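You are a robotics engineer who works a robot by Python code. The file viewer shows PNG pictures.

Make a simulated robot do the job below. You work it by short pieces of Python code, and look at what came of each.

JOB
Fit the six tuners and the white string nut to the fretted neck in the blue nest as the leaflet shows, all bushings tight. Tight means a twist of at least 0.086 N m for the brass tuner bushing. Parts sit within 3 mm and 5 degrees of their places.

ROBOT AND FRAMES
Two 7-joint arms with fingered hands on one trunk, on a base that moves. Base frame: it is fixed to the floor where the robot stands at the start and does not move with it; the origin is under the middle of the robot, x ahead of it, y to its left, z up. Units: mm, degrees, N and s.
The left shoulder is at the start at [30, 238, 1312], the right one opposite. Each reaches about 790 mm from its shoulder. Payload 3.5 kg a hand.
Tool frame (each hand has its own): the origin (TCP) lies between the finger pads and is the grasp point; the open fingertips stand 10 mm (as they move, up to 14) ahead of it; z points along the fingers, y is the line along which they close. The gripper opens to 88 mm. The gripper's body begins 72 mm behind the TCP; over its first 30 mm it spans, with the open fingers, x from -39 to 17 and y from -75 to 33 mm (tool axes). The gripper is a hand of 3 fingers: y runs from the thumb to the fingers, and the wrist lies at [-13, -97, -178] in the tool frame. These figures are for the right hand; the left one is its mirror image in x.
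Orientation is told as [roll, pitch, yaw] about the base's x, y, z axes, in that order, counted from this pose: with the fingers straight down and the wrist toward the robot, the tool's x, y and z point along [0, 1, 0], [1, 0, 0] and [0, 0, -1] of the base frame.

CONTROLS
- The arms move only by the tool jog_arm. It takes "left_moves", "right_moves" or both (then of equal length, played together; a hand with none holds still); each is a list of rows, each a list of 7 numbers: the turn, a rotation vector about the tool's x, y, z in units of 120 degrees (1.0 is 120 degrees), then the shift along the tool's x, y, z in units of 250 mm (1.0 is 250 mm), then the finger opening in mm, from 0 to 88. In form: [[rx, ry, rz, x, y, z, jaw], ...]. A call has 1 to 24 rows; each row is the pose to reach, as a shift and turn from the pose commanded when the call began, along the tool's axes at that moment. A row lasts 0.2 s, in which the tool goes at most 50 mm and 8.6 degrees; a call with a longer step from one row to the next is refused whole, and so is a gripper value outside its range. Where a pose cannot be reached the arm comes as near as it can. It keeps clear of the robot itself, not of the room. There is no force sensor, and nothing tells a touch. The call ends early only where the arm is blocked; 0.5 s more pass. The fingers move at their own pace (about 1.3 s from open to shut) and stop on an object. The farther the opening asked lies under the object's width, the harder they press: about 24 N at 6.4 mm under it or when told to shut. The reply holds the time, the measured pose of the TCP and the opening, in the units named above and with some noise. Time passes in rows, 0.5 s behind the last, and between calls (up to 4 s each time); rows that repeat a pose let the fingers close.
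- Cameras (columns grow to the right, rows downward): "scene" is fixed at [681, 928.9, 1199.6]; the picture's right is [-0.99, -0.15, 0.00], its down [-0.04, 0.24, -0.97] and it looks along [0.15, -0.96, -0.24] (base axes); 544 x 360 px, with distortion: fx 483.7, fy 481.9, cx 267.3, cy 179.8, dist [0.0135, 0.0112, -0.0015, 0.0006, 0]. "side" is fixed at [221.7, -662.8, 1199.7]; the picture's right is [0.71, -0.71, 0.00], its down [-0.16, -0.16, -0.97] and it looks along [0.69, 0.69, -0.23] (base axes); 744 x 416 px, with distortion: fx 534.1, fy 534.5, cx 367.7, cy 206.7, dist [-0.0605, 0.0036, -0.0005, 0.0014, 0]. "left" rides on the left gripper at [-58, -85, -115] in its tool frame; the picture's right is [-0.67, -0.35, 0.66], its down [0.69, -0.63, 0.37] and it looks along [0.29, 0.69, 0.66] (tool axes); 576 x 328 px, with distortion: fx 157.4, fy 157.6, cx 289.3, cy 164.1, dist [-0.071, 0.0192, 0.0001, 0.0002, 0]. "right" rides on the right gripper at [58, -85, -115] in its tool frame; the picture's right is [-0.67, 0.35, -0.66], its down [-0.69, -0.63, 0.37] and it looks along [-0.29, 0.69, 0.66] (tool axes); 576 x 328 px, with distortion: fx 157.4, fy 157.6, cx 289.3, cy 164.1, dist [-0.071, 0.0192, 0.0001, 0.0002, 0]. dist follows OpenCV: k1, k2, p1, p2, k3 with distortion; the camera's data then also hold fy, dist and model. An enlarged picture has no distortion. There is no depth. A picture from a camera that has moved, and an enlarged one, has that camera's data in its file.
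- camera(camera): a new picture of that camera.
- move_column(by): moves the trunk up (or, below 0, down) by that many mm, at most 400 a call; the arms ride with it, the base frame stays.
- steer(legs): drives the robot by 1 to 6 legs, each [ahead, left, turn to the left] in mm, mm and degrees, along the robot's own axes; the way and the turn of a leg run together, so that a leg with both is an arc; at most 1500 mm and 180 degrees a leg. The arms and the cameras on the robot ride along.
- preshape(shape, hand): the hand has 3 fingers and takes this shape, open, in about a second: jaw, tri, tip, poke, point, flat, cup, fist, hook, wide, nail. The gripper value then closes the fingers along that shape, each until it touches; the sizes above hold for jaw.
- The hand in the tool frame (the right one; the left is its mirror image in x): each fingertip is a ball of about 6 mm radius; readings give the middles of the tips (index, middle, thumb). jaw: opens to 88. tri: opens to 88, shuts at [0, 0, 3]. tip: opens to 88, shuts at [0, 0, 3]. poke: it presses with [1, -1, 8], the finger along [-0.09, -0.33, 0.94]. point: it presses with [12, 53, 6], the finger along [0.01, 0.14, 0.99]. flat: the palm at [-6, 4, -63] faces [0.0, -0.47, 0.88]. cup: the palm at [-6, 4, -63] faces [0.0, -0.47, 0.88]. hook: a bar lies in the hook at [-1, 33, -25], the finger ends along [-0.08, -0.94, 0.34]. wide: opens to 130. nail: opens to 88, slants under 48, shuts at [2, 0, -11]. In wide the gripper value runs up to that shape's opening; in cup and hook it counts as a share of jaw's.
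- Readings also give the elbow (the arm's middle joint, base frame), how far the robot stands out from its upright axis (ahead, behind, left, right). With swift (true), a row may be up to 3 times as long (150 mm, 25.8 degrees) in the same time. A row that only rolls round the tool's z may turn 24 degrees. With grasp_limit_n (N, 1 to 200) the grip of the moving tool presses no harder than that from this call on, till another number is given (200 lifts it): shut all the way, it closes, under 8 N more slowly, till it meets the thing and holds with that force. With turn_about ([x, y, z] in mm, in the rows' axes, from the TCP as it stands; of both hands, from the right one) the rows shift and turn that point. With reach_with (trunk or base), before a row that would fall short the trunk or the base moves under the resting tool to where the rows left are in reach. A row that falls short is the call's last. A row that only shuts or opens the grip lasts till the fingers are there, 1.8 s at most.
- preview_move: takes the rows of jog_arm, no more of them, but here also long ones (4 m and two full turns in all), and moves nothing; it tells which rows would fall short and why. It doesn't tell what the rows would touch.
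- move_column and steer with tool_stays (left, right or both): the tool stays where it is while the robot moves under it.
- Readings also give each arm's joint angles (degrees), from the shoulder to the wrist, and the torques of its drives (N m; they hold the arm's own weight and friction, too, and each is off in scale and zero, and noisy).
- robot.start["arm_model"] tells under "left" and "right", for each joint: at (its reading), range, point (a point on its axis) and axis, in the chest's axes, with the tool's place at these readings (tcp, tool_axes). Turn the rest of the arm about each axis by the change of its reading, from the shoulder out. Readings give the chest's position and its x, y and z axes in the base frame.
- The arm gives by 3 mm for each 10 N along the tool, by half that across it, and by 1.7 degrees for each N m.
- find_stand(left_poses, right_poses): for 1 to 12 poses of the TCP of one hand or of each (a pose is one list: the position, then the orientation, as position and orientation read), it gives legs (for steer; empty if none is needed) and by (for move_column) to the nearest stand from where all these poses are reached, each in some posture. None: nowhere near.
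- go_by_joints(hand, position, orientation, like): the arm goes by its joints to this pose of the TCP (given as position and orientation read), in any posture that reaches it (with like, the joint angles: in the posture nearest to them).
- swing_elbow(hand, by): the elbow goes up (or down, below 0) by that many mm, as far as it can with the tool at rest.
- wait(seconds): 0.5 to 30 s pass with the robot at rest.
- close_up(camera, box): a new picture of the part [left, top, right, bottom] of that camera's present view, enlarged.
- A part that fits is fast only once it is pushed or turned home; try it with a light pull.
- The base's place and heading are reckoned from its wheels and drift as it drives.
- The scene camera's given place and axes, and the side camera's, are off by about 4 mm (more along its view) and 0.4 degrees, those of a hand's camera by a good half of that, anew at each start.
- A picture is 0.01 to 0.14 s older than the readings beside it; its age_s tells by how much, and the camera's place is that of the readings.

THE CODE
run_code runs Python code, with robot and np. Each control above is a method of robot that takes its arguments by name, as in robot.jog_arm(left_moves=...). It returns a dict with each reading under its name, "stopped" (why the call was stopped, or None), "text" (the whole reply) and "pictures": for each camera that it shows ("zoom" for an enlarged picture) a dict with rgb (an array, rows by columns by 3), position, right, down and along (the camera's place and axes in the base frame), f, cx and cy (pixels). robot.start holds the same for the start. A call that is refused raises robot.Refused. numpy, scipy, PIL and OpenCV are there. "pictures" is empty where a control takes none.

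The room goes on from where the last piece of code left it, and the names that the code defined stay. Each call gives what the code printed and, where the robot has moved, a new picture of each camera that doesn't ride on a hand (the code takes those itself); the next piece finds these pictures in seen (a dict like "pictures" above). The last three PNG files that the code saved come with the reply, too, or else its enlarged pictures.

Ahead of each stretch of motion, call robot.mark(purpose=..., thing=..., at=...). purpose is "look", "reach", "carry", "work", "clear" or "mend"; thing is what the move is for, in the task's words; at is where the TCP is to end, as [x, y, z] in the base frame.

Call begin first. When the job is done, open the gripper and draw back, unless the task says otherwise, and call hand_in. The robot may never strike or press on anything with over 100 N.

Request:
begin()

```text
The code runs in /workdir/runs/start0.
time: 0.0
left_position: [511.0, 231.5, 1190.4]
left_orientation: [0.0, 0.1, -0.1]
left_opening: 87.6
left_shape: jaw
left_fingertips: [[-5.1, 49.0, 2.0], [8.5, 50.1, 3.0], [0.0, -50.2, 1.5]]
left_joint angles: [48.2, 4.1, 14.9, 109.7, 73.0, -164.6, 72.0]
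left_joint torques: [14.48, 2.71, -0.66, 3.15, 0.26, 0.01, -0.11]
left_elbow: [264.8, 233.4, 1121.5]
right_position: [506.6, -237.9, 1180.0]
right_orientation: [0.0, 0.0, 0.0]
right_opening: 87.7
right_shape: jaw
right_fingertips: [[4.9, 49.5, 2.0], [-8.5, 50.1, 2.9], [0.2, -49.8, 1.1]]
right_joint angles: [44.3, 33.5, -7.0, 110.7, 86.4, -140.4, 83.2]
right_joint torques: [11.25, 5.67, 3.74, 1.06, -0.21, -0.1, -0.06]
right_elbow: [247.4, -371.7, 1150.9]
trunk travel left (down, up): [-380.0, 75.0]
robot x, y, heading: [-5.1, -1.9, -0.1]
stands out: [575.0, 265.0, 302.0, 445.0]
chest position: [-21.6, -0.2, 1305.7]
chest axes: [[0.9998, 0.0, -0.0188], [0.0, 1.0, 0.0004], [0.0188, -0.0004, 0.9998]]
at 0 s; pictures: scene, side
```

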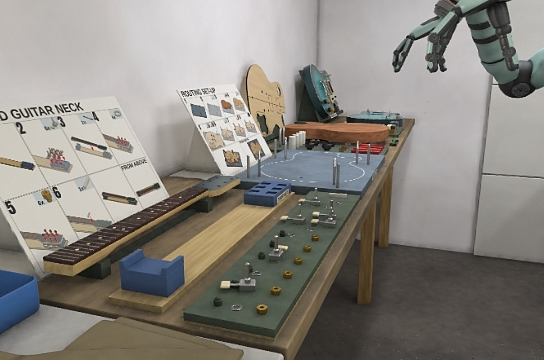

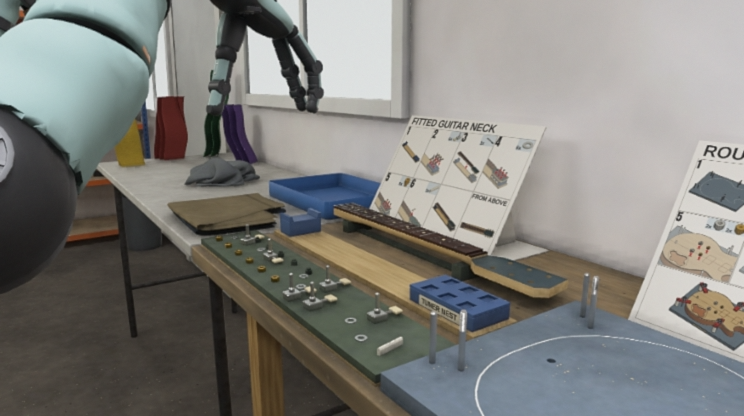

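```python
from PIL import Image
import cv2
def save(p,name):
    Image.fromarray(np.asarray(p['rgb']).astype(np.uint8)).save(name)
print(robot.start.keys())
r=robot.close_up(camera='side',box=[370,110,550,260]); p=r['pictures']['zoom']; save(p,'a.png'); print({k:v for k,v in p.items() if k!='rgb'}, p['rgb'].shape)
r=robot.close_up(camera='scene',box=[0,90,170,280]); save(r['pictures']['zoom'],'b.png')
print(r['text'])
print(robot.start['arm_model'])
```

```text
dict_keys(['stopped', 'text', 'time', 'left_position', 'left_orientation', 'left_opening', 'left_shape', 'left_fingertips', 'left_joint angles', 'left_joint torques', 'left_elbow', 'right_position', 'right_orientation', 'right_opening', 'right_shape', 'right_fingertips', 'right_joint angles', 'right_joint torques', 'right_elbow', 'trunk travel left (down, up)', 'robot x, y, heading', 'stands out', 'chest position', 'chest axes', 'pictures', 'arm_model'])
{'position': array([ 221.7, -662.8, 1199.7]), 'right': array([ 0.7086, -0.7057,  0.    ]), 'down': array([-0.1629, -0.1636, -0.973 ]), 'along': array([ 0.6866,  0.6894, -0.2309]), 'f': 1474.2, 'cx': 115.3, 'cy': 268.6, 'age_s': 0.09} (417, 744, 3)
1.88 times; it has an f, cx and cy of its own
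{'left': {'at': [48.18, 4.09, 14.93, 109.75, 72.95, -164.64, 72.01], 'range': [[-66.0, 170.0], [-23.0, 147.0], [-147.0, 147.0], [2.0, 144.0], [-164.0, 164.0], [-164.0, 164.0], [-172.0, 172.0]], 'point': [[36.7, 173.5, 1.1], [51.5, 239.0, 7.4], [117.2, 236.7, -54.5], [290.4, 232.6, -178.0], [353.4, 236.4, -105.8], [431.2, 245.1, 72.1], [465.1, 245.1, 28.9]], 'axis': [[0.0007, -0.9555, -0.2951], [0.665, -0.2199, 0.7137], [-0.7275, 0.0249, 0.6856], [0.0085, -0.9989, 0.0452], [-0.3999, -0.0448, -0.9155], [-0.9566, -0.2675, -0.1154], [-0.6178, 0.0002, 0.7864]], 'slides': [False, False, False, False, False, False, False], 'tcp': [531.6, 232.4, -103.7], 'tool_axes': [[0.0, 1.0, -0.0003], [0.9998, 0.0001, 0.0201], [0.0201, -0.0003, -0.9998]]}, 'right': {'at': [44.27, 33.54, -7.04, 110.7, 86.44, -140.44, 83.21], 'range': [[-66.0, 170.0], [-23.0, 147.0], [-147.0, 147.0], [2.0, 144.0], [-164.0, 164.0], [-164.0, 164.0], [-172.0, 172.0]], 'point': [[36.7, -172.5, 1.2], [50.5, -238.2, 6.7], [111.2, -280.9, -44.9], [273.8, -371.4, -147.9], [340.5, -339.2, -86.9], [427.7, -250.4, 62.4], [461.7, -250.4, 19.1]], 'axis': [[-0.0008, -0.9552, 0.2959], [-0.7144, -0.2065, -0.6686], [0.6712, -0.4722, -0.5714], [-0.1086, -0.8251, 0.5544], [0.4487, 0.457, 0.768], [0.9852, -0.1029, 0.1369], [0.617, -0.0006, -0.787]], 'slides': [False, False, False, False, False, False, False], 'tcp': [528.0, -237.8, -113.5], 'tool_axes': [[0.0006, 1.0, -0.0003], [0.9998, -0.0006, 0.0191], [0.0191, -0.0003, -0.9998]]}}
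at 0 s; pictures: a.png, b.png
```

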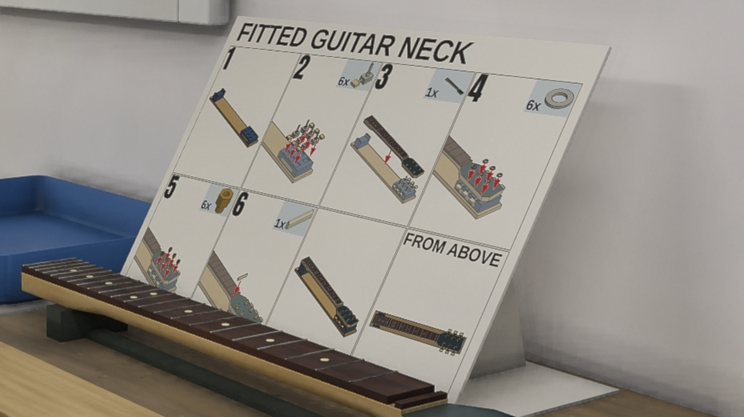

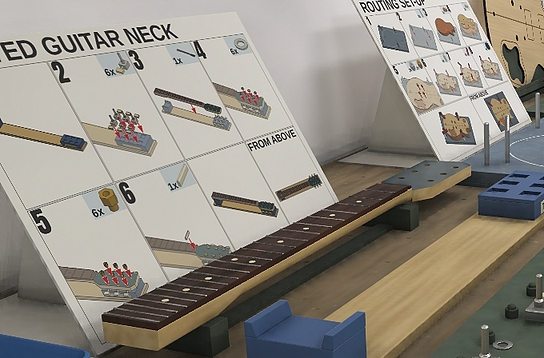

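```python
def zoom(cam,box,name=None,scale=1):
    r=robot.close_up(camera=cam,box=list(box)); p=r['pictures']['zoom']
    if name:
        im=Image.fromarray(np.asarray(p['rgb']).astype(np.uint8))
        if scale!=1: im=im.resize((int(im.width*scale),int(im.height*scale)),Image.LANCZOS)
        im.save(name)
    return p
zoom('side',[410,120,490,185],'a.png',1.6)
zoom('side',[455,125,535,190],'b.png',1.6)
zoom('side',[380,165,480,230],'c.png',1.6)
```

```text
at 0 s; pictures: a.png, b.png, c.png
```

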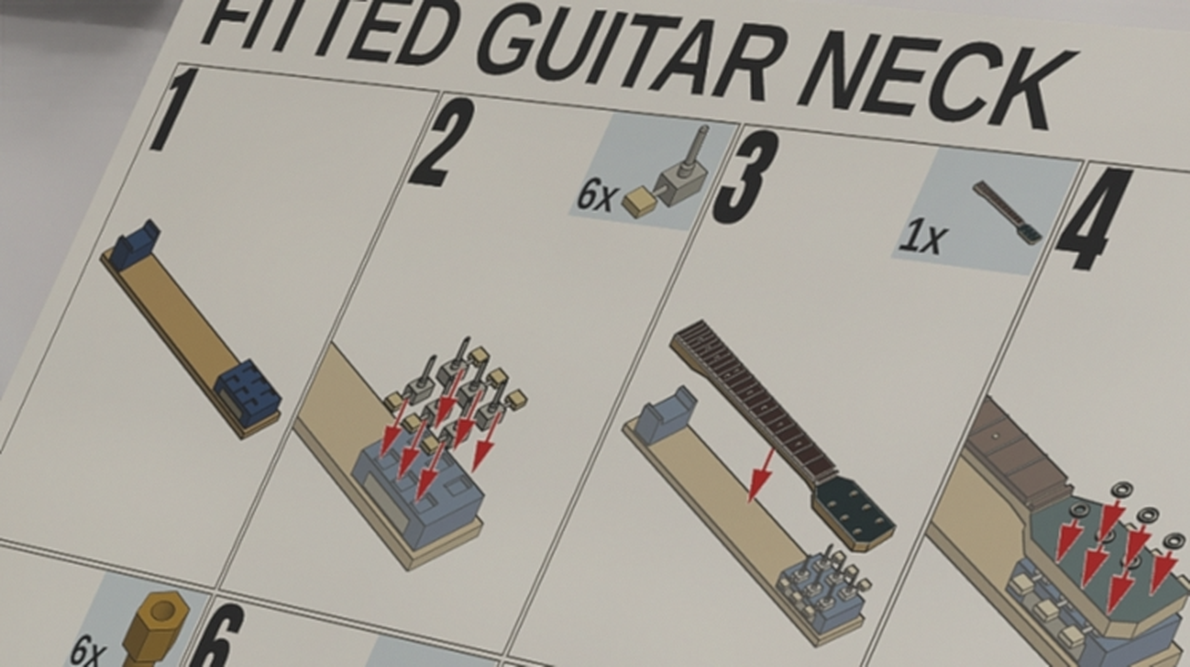

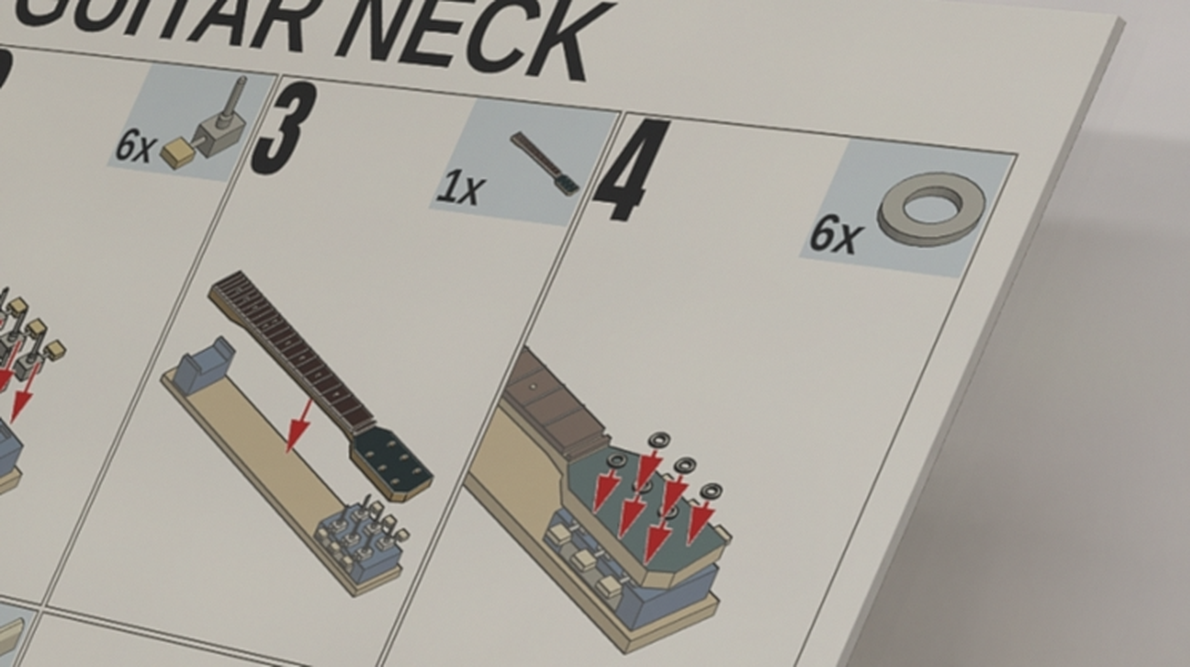

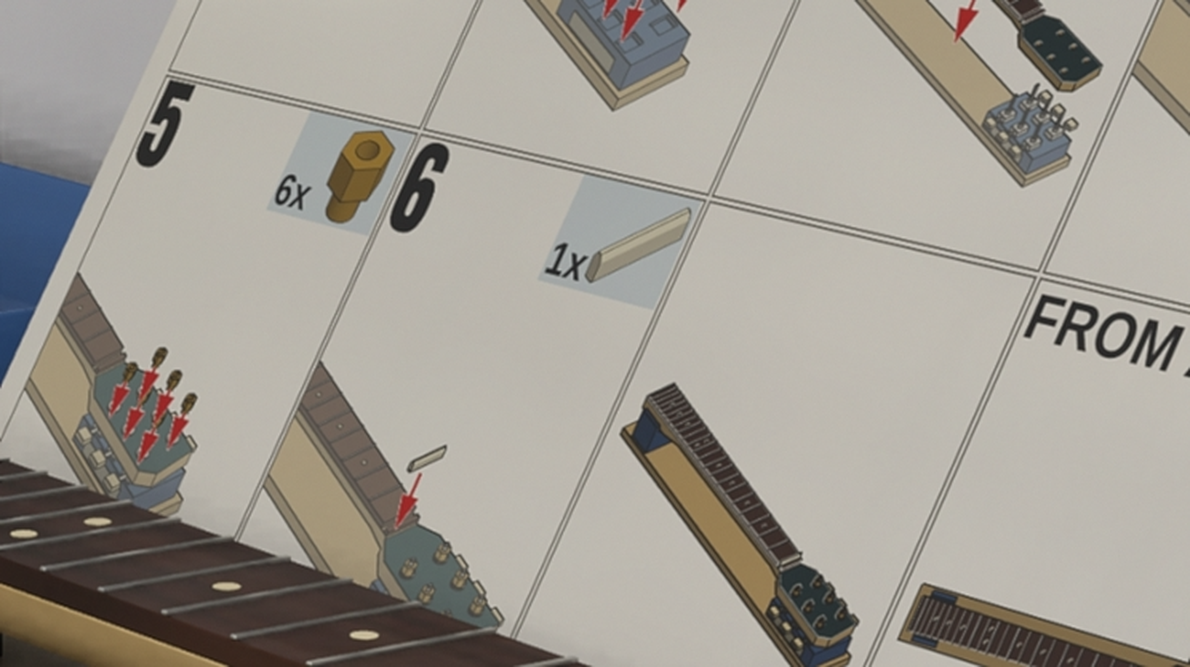

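```python
zoom('scene',[10,110,100,180],'a.png',2)
zoom('scene',[0,190,100,260],'b.png',2)
zoom('side',[425,180,515,245],'c.png',1.6)
```

```text
at 0 s; pictures: a.png, b.png, c.png
```

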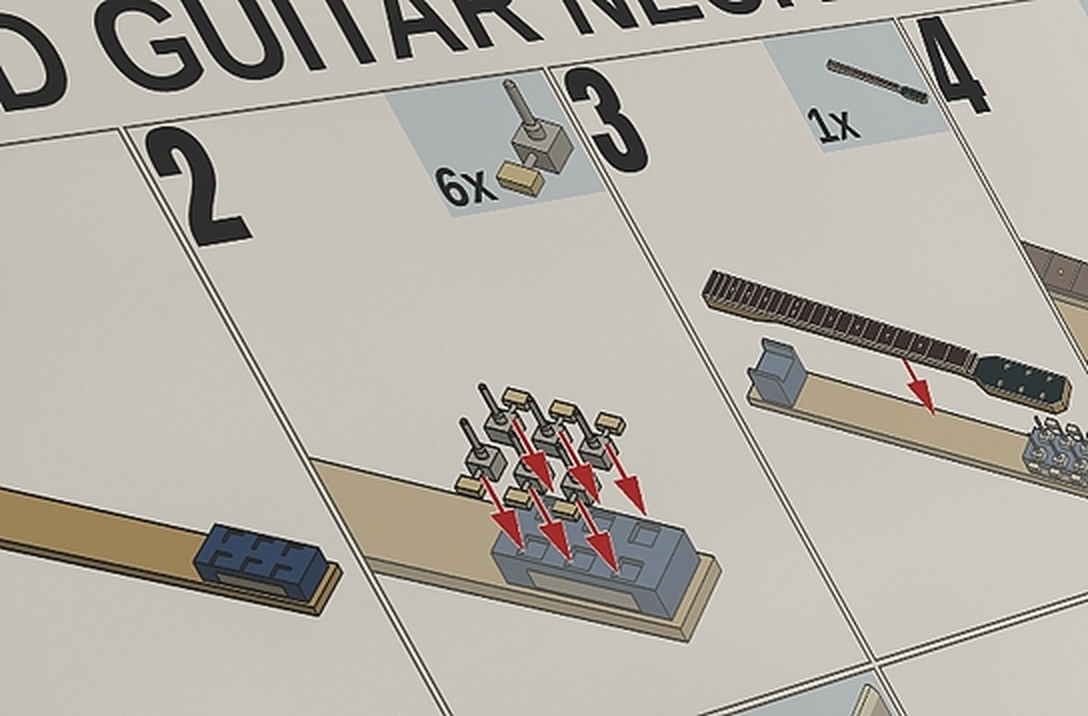

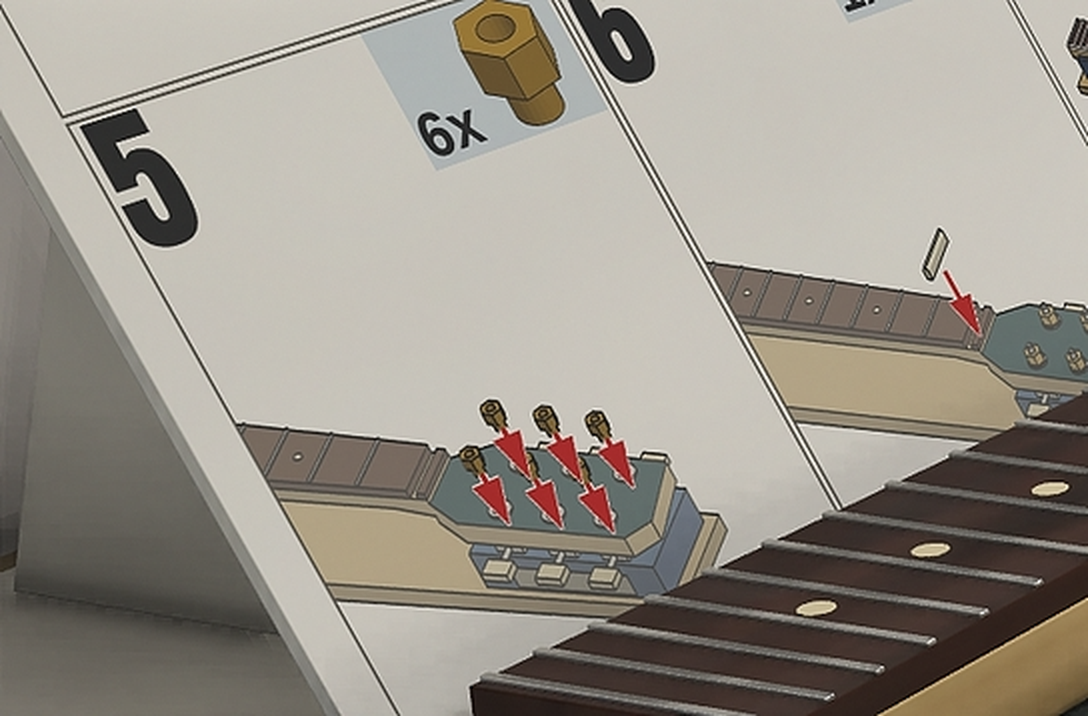

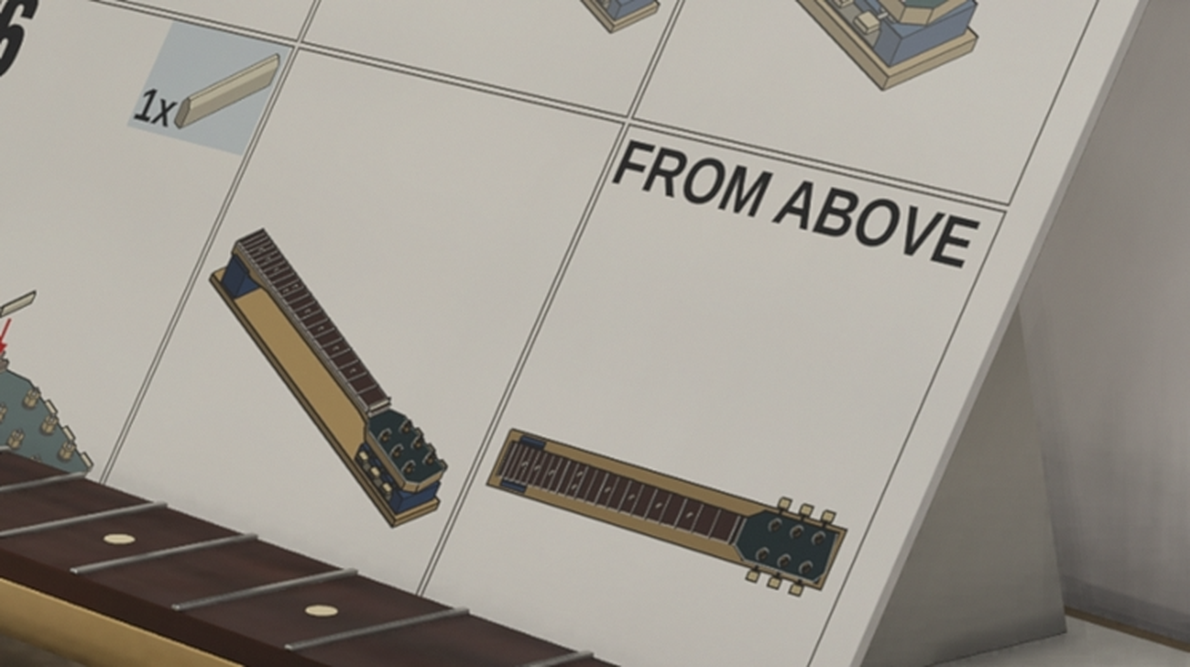

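```python
Z={}
Z['s1']=zoom('side',[190,225,314,295],'a.png',1.8)
Z['s2']=zoom('side',[270,260,394,330],'b.png',1.8)
Z['s3']=zoom('side',[330,290,454,360],'c.png',1.8)
```

```text
at 0 s; pictures: a.png, b.png, c.png
```

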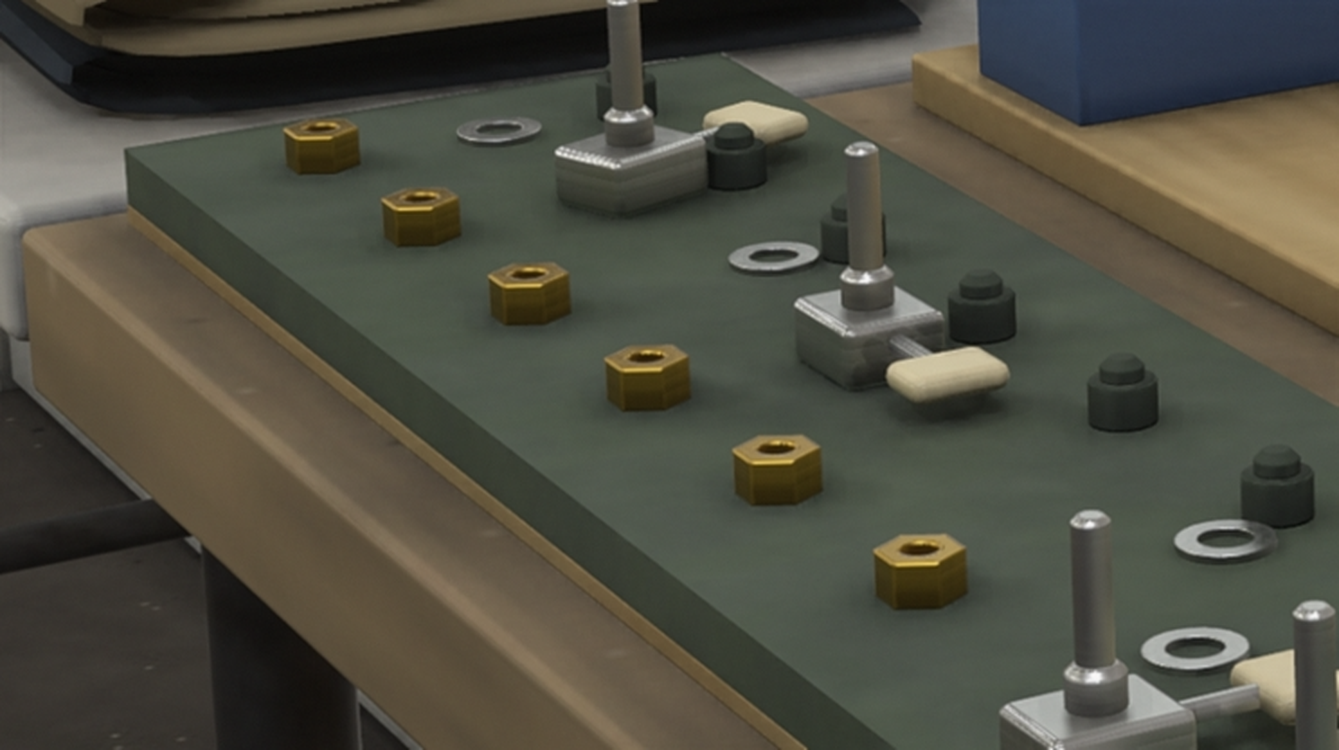

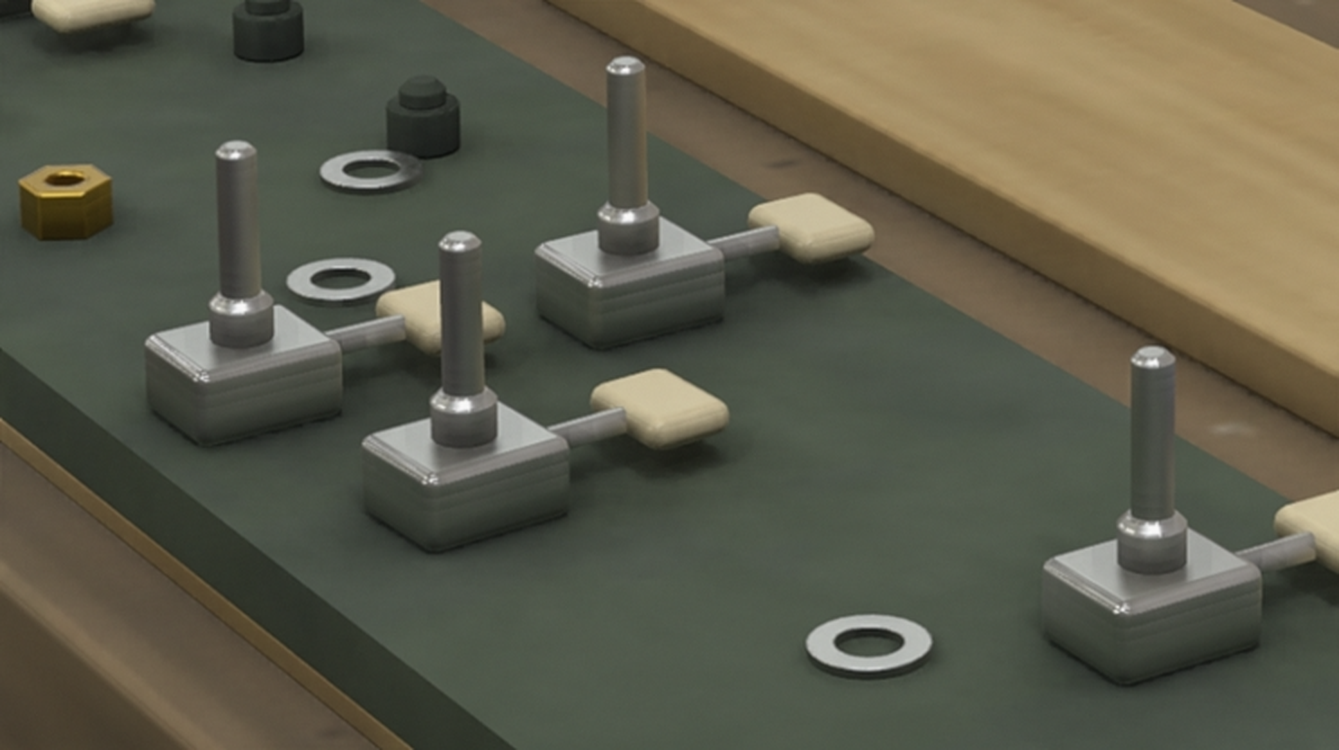

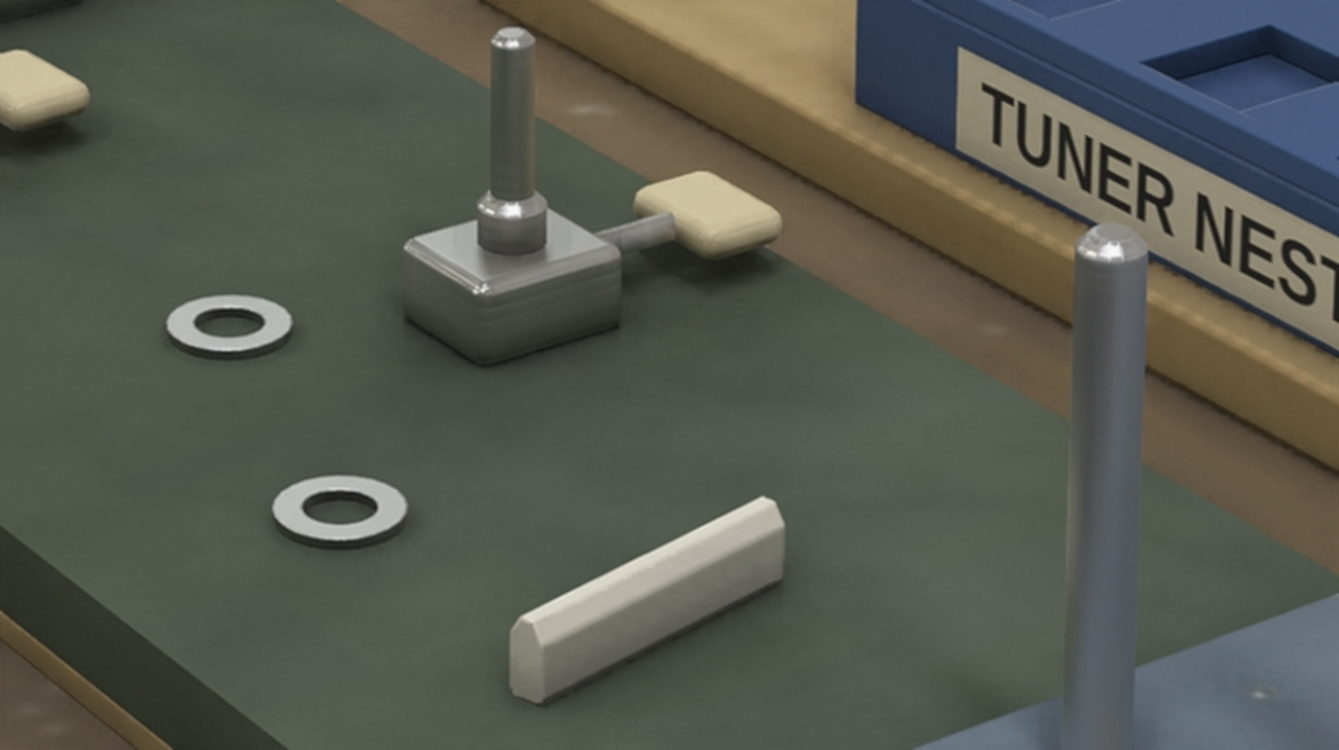

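```python
Z['c1']=zoom('scene',[195,260,301,330],'a.png',2.4)
Z['c2']=zoom('scene',[235,220,331,283],'b.png',2.4)
Z['c3']=zoom('scene',[265,180,356,240],'c.png',2.4)
```

```text
at 0 s; pictures: a.png, b.png, c.png
```

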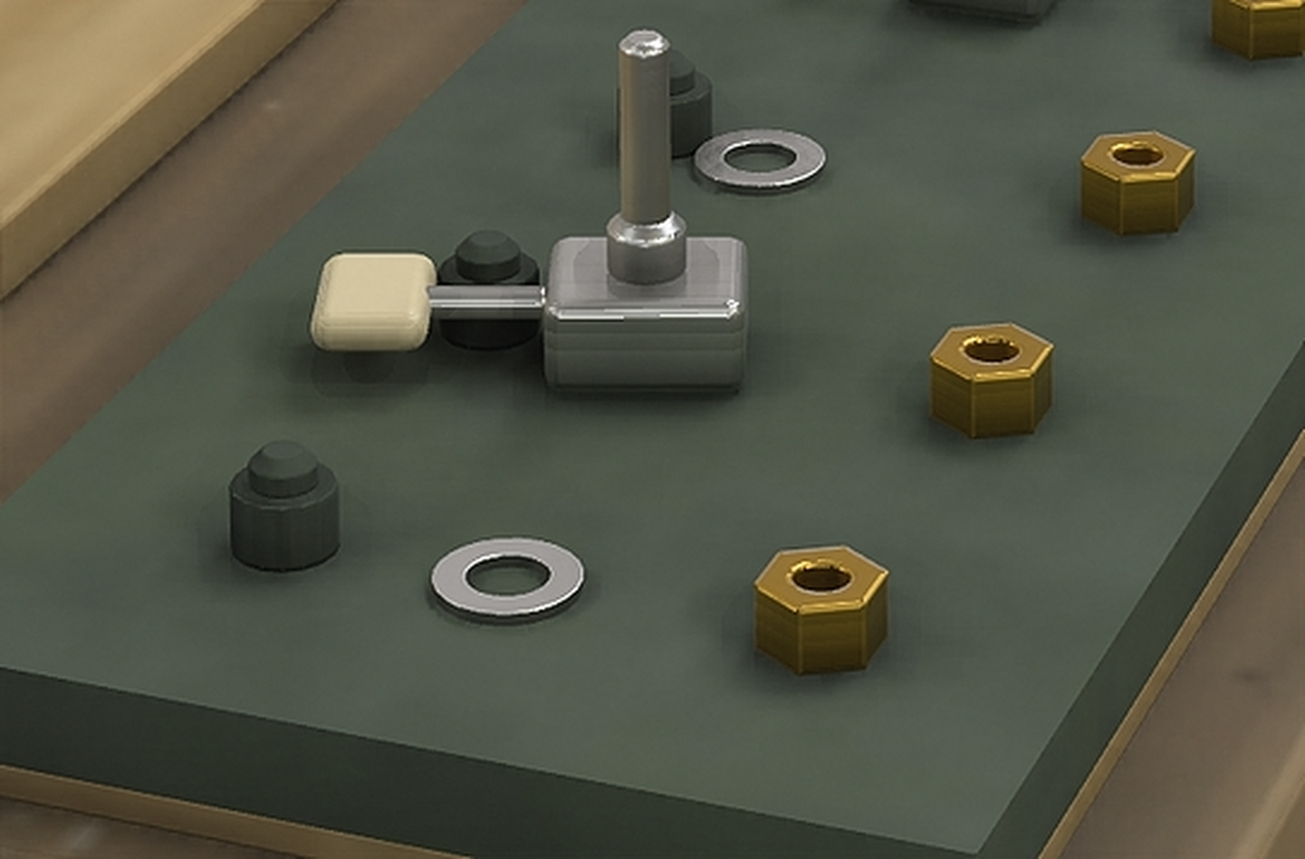

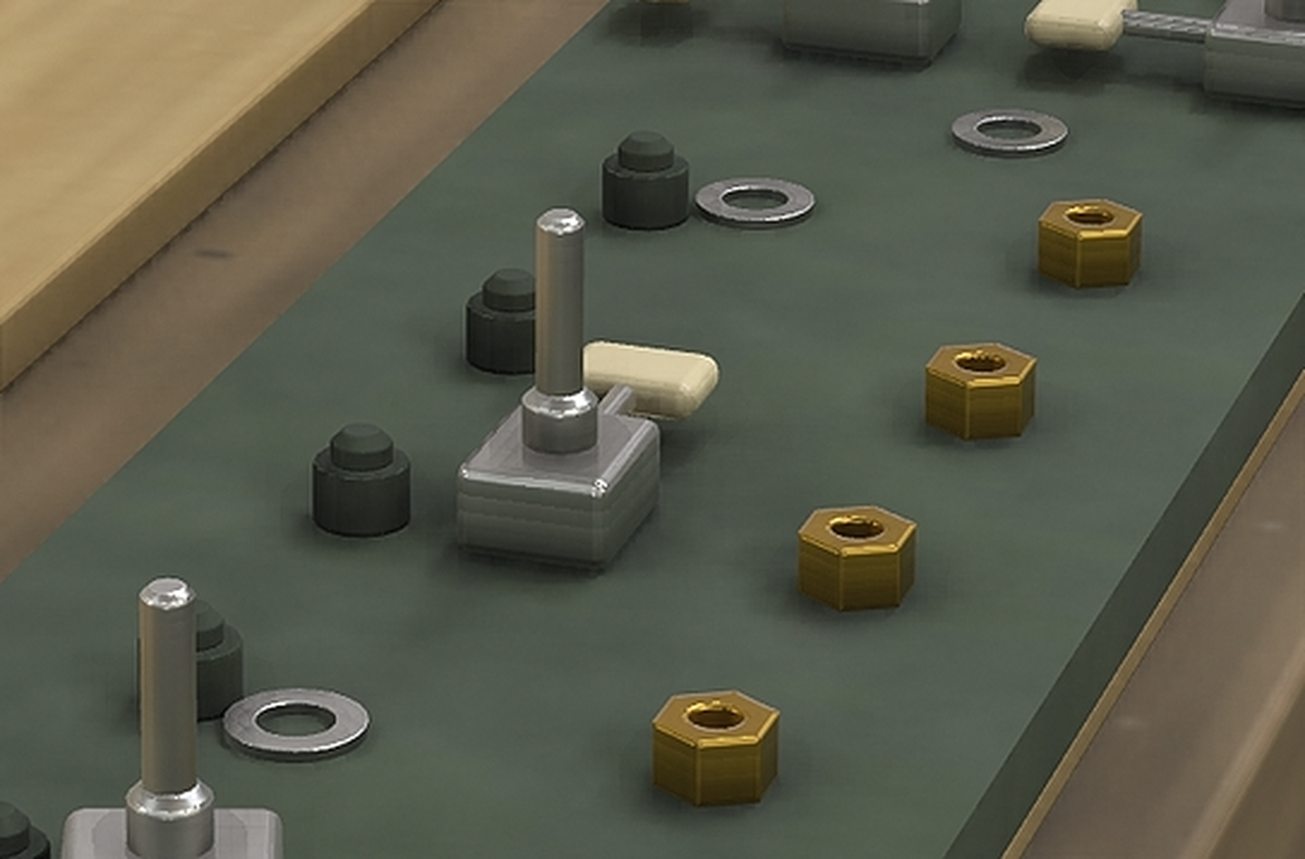

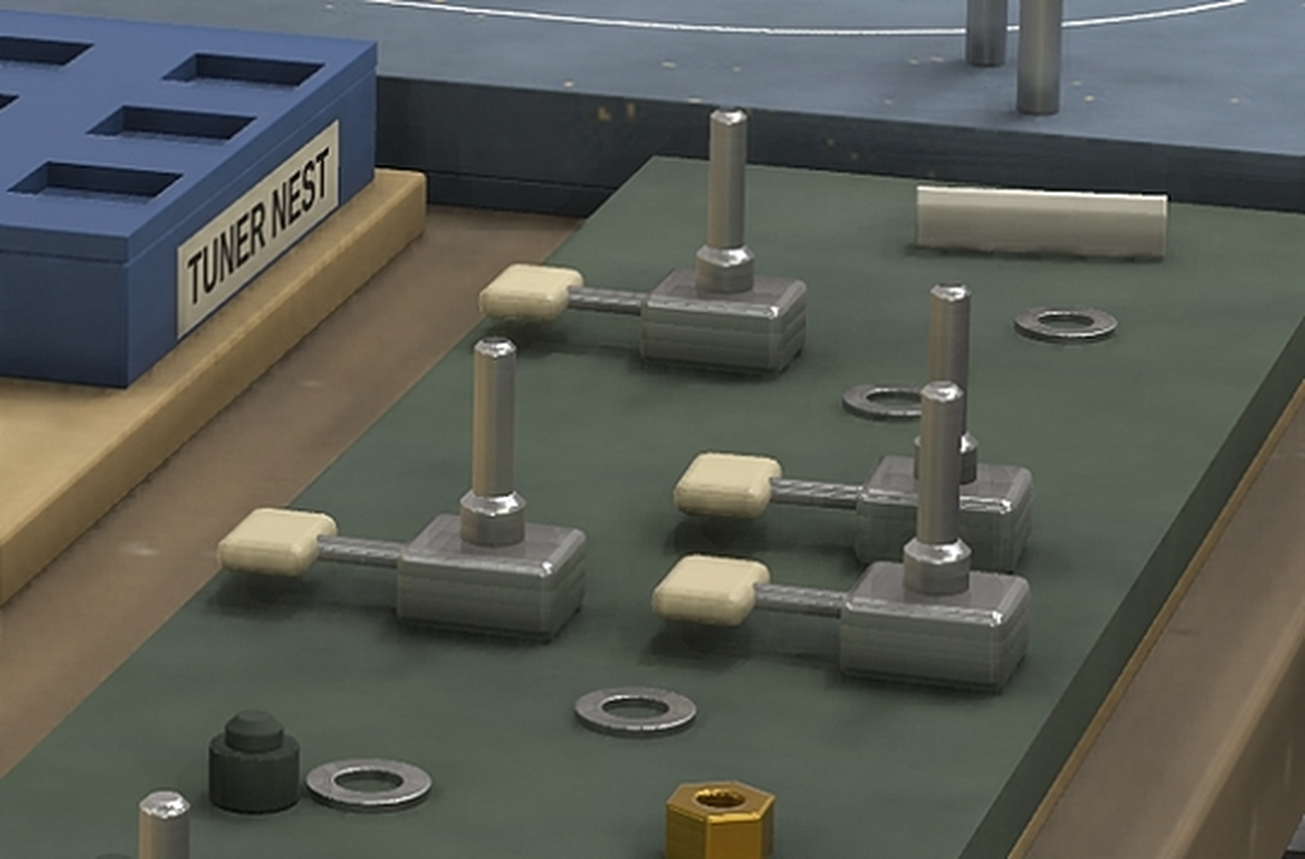

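```python
Z['s4']=zoom('side',[398,266,522,336],'a.png',1.8)
Z['s5']=zoom('side',[455,240,579,310],'b.png',1.8)
Z['c4']=zoom('scene',[222,165,313,225],'c.png',2.4)
```

```text
at 0 s; pictures: a.png, b.png, c.png
```

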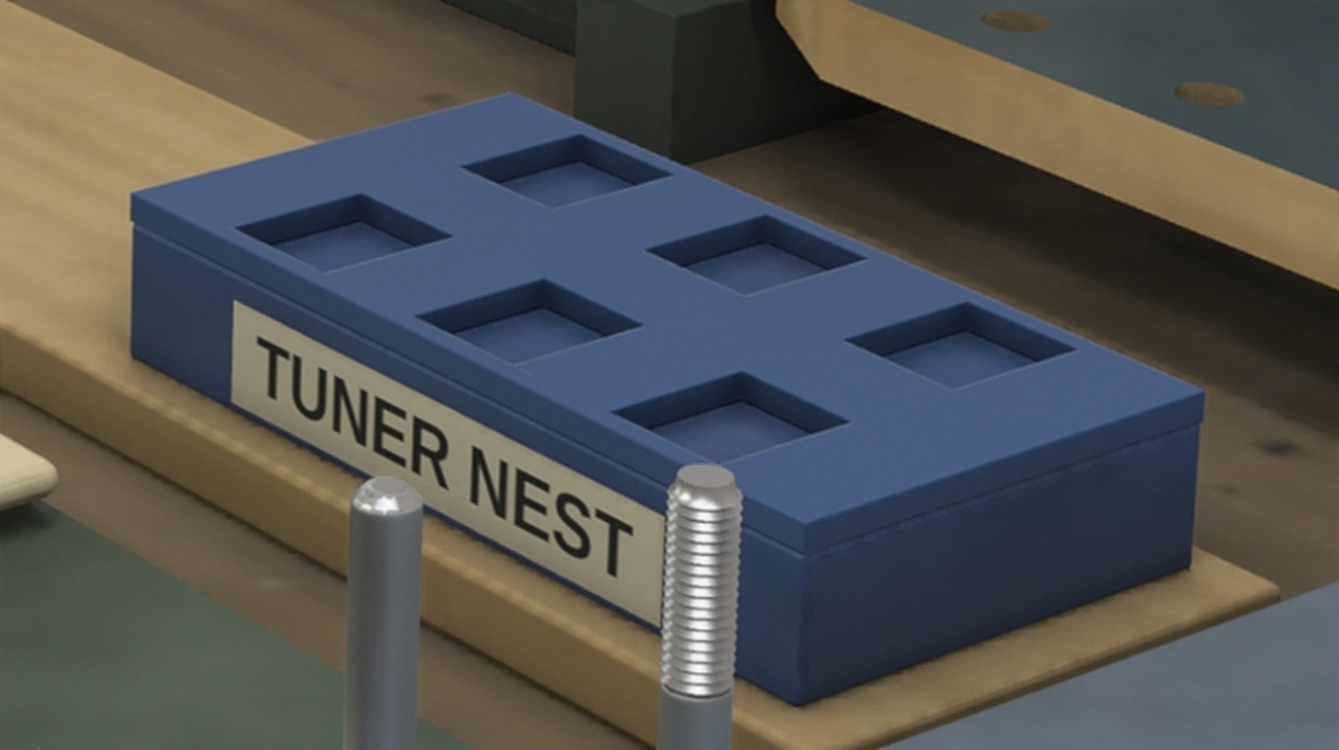

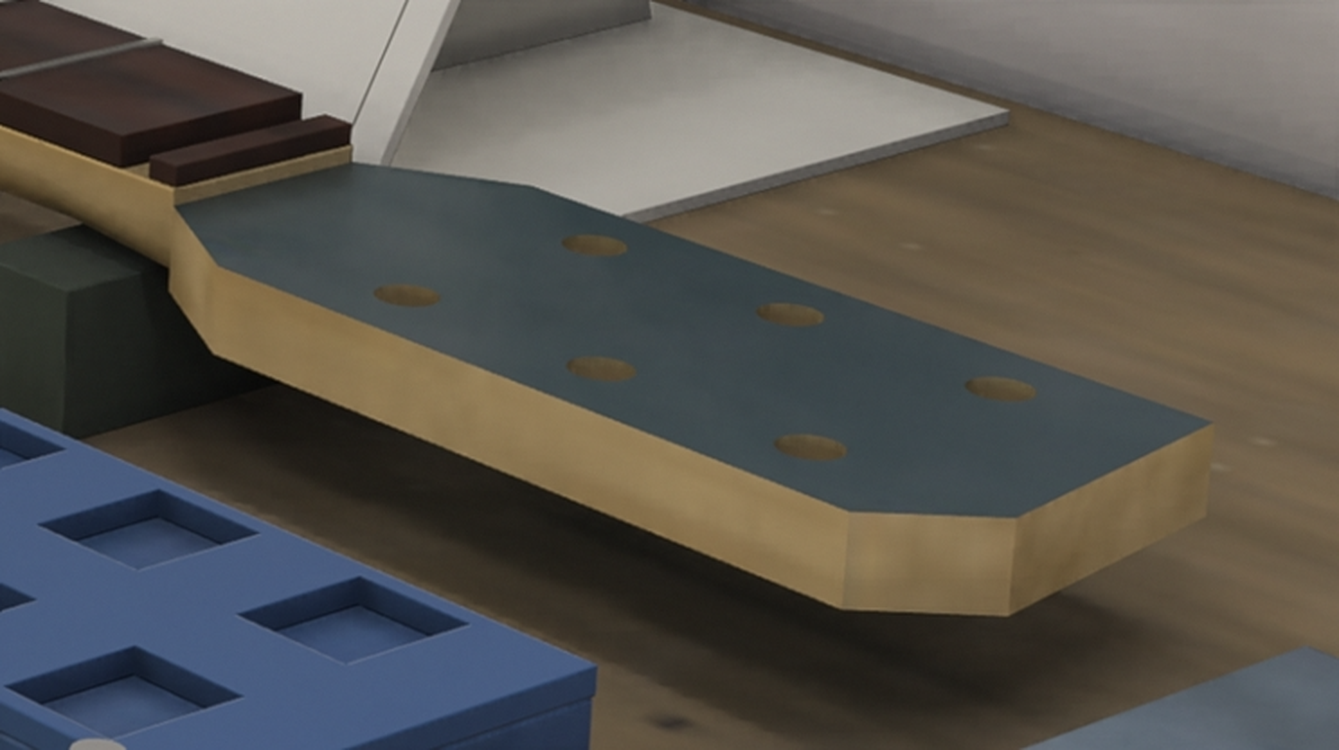

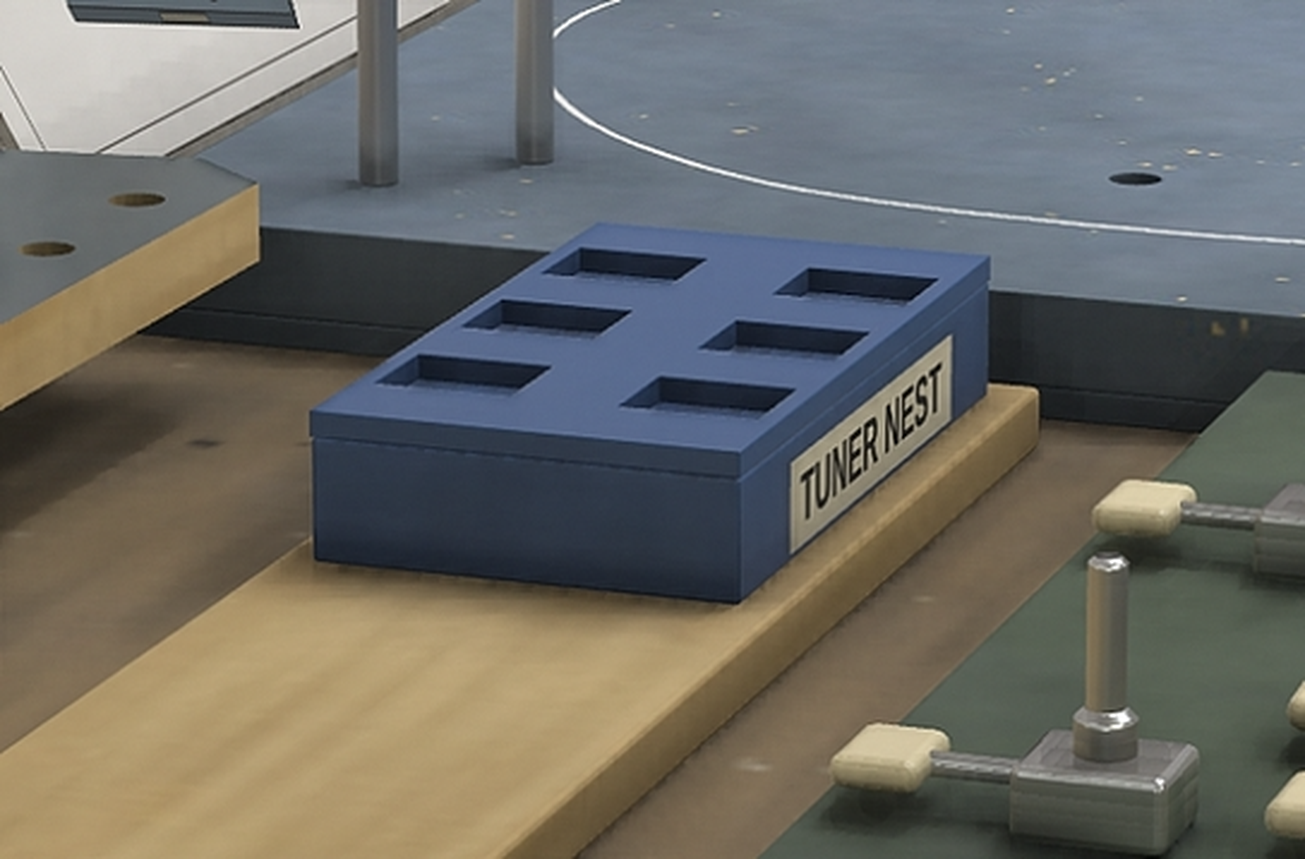

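```python
Z['s6']=zoom('side',[265,185,389,255],'a.png',1.8)
Z['c5']=zoom('scene',[35,225,195,325],'b.png',2.4)
Z['c6']=zoom('scene',[165,160,256,220],'c.png',2.4)
```

```text
at 0 s; pictures: a.png, b.png, c.png
```

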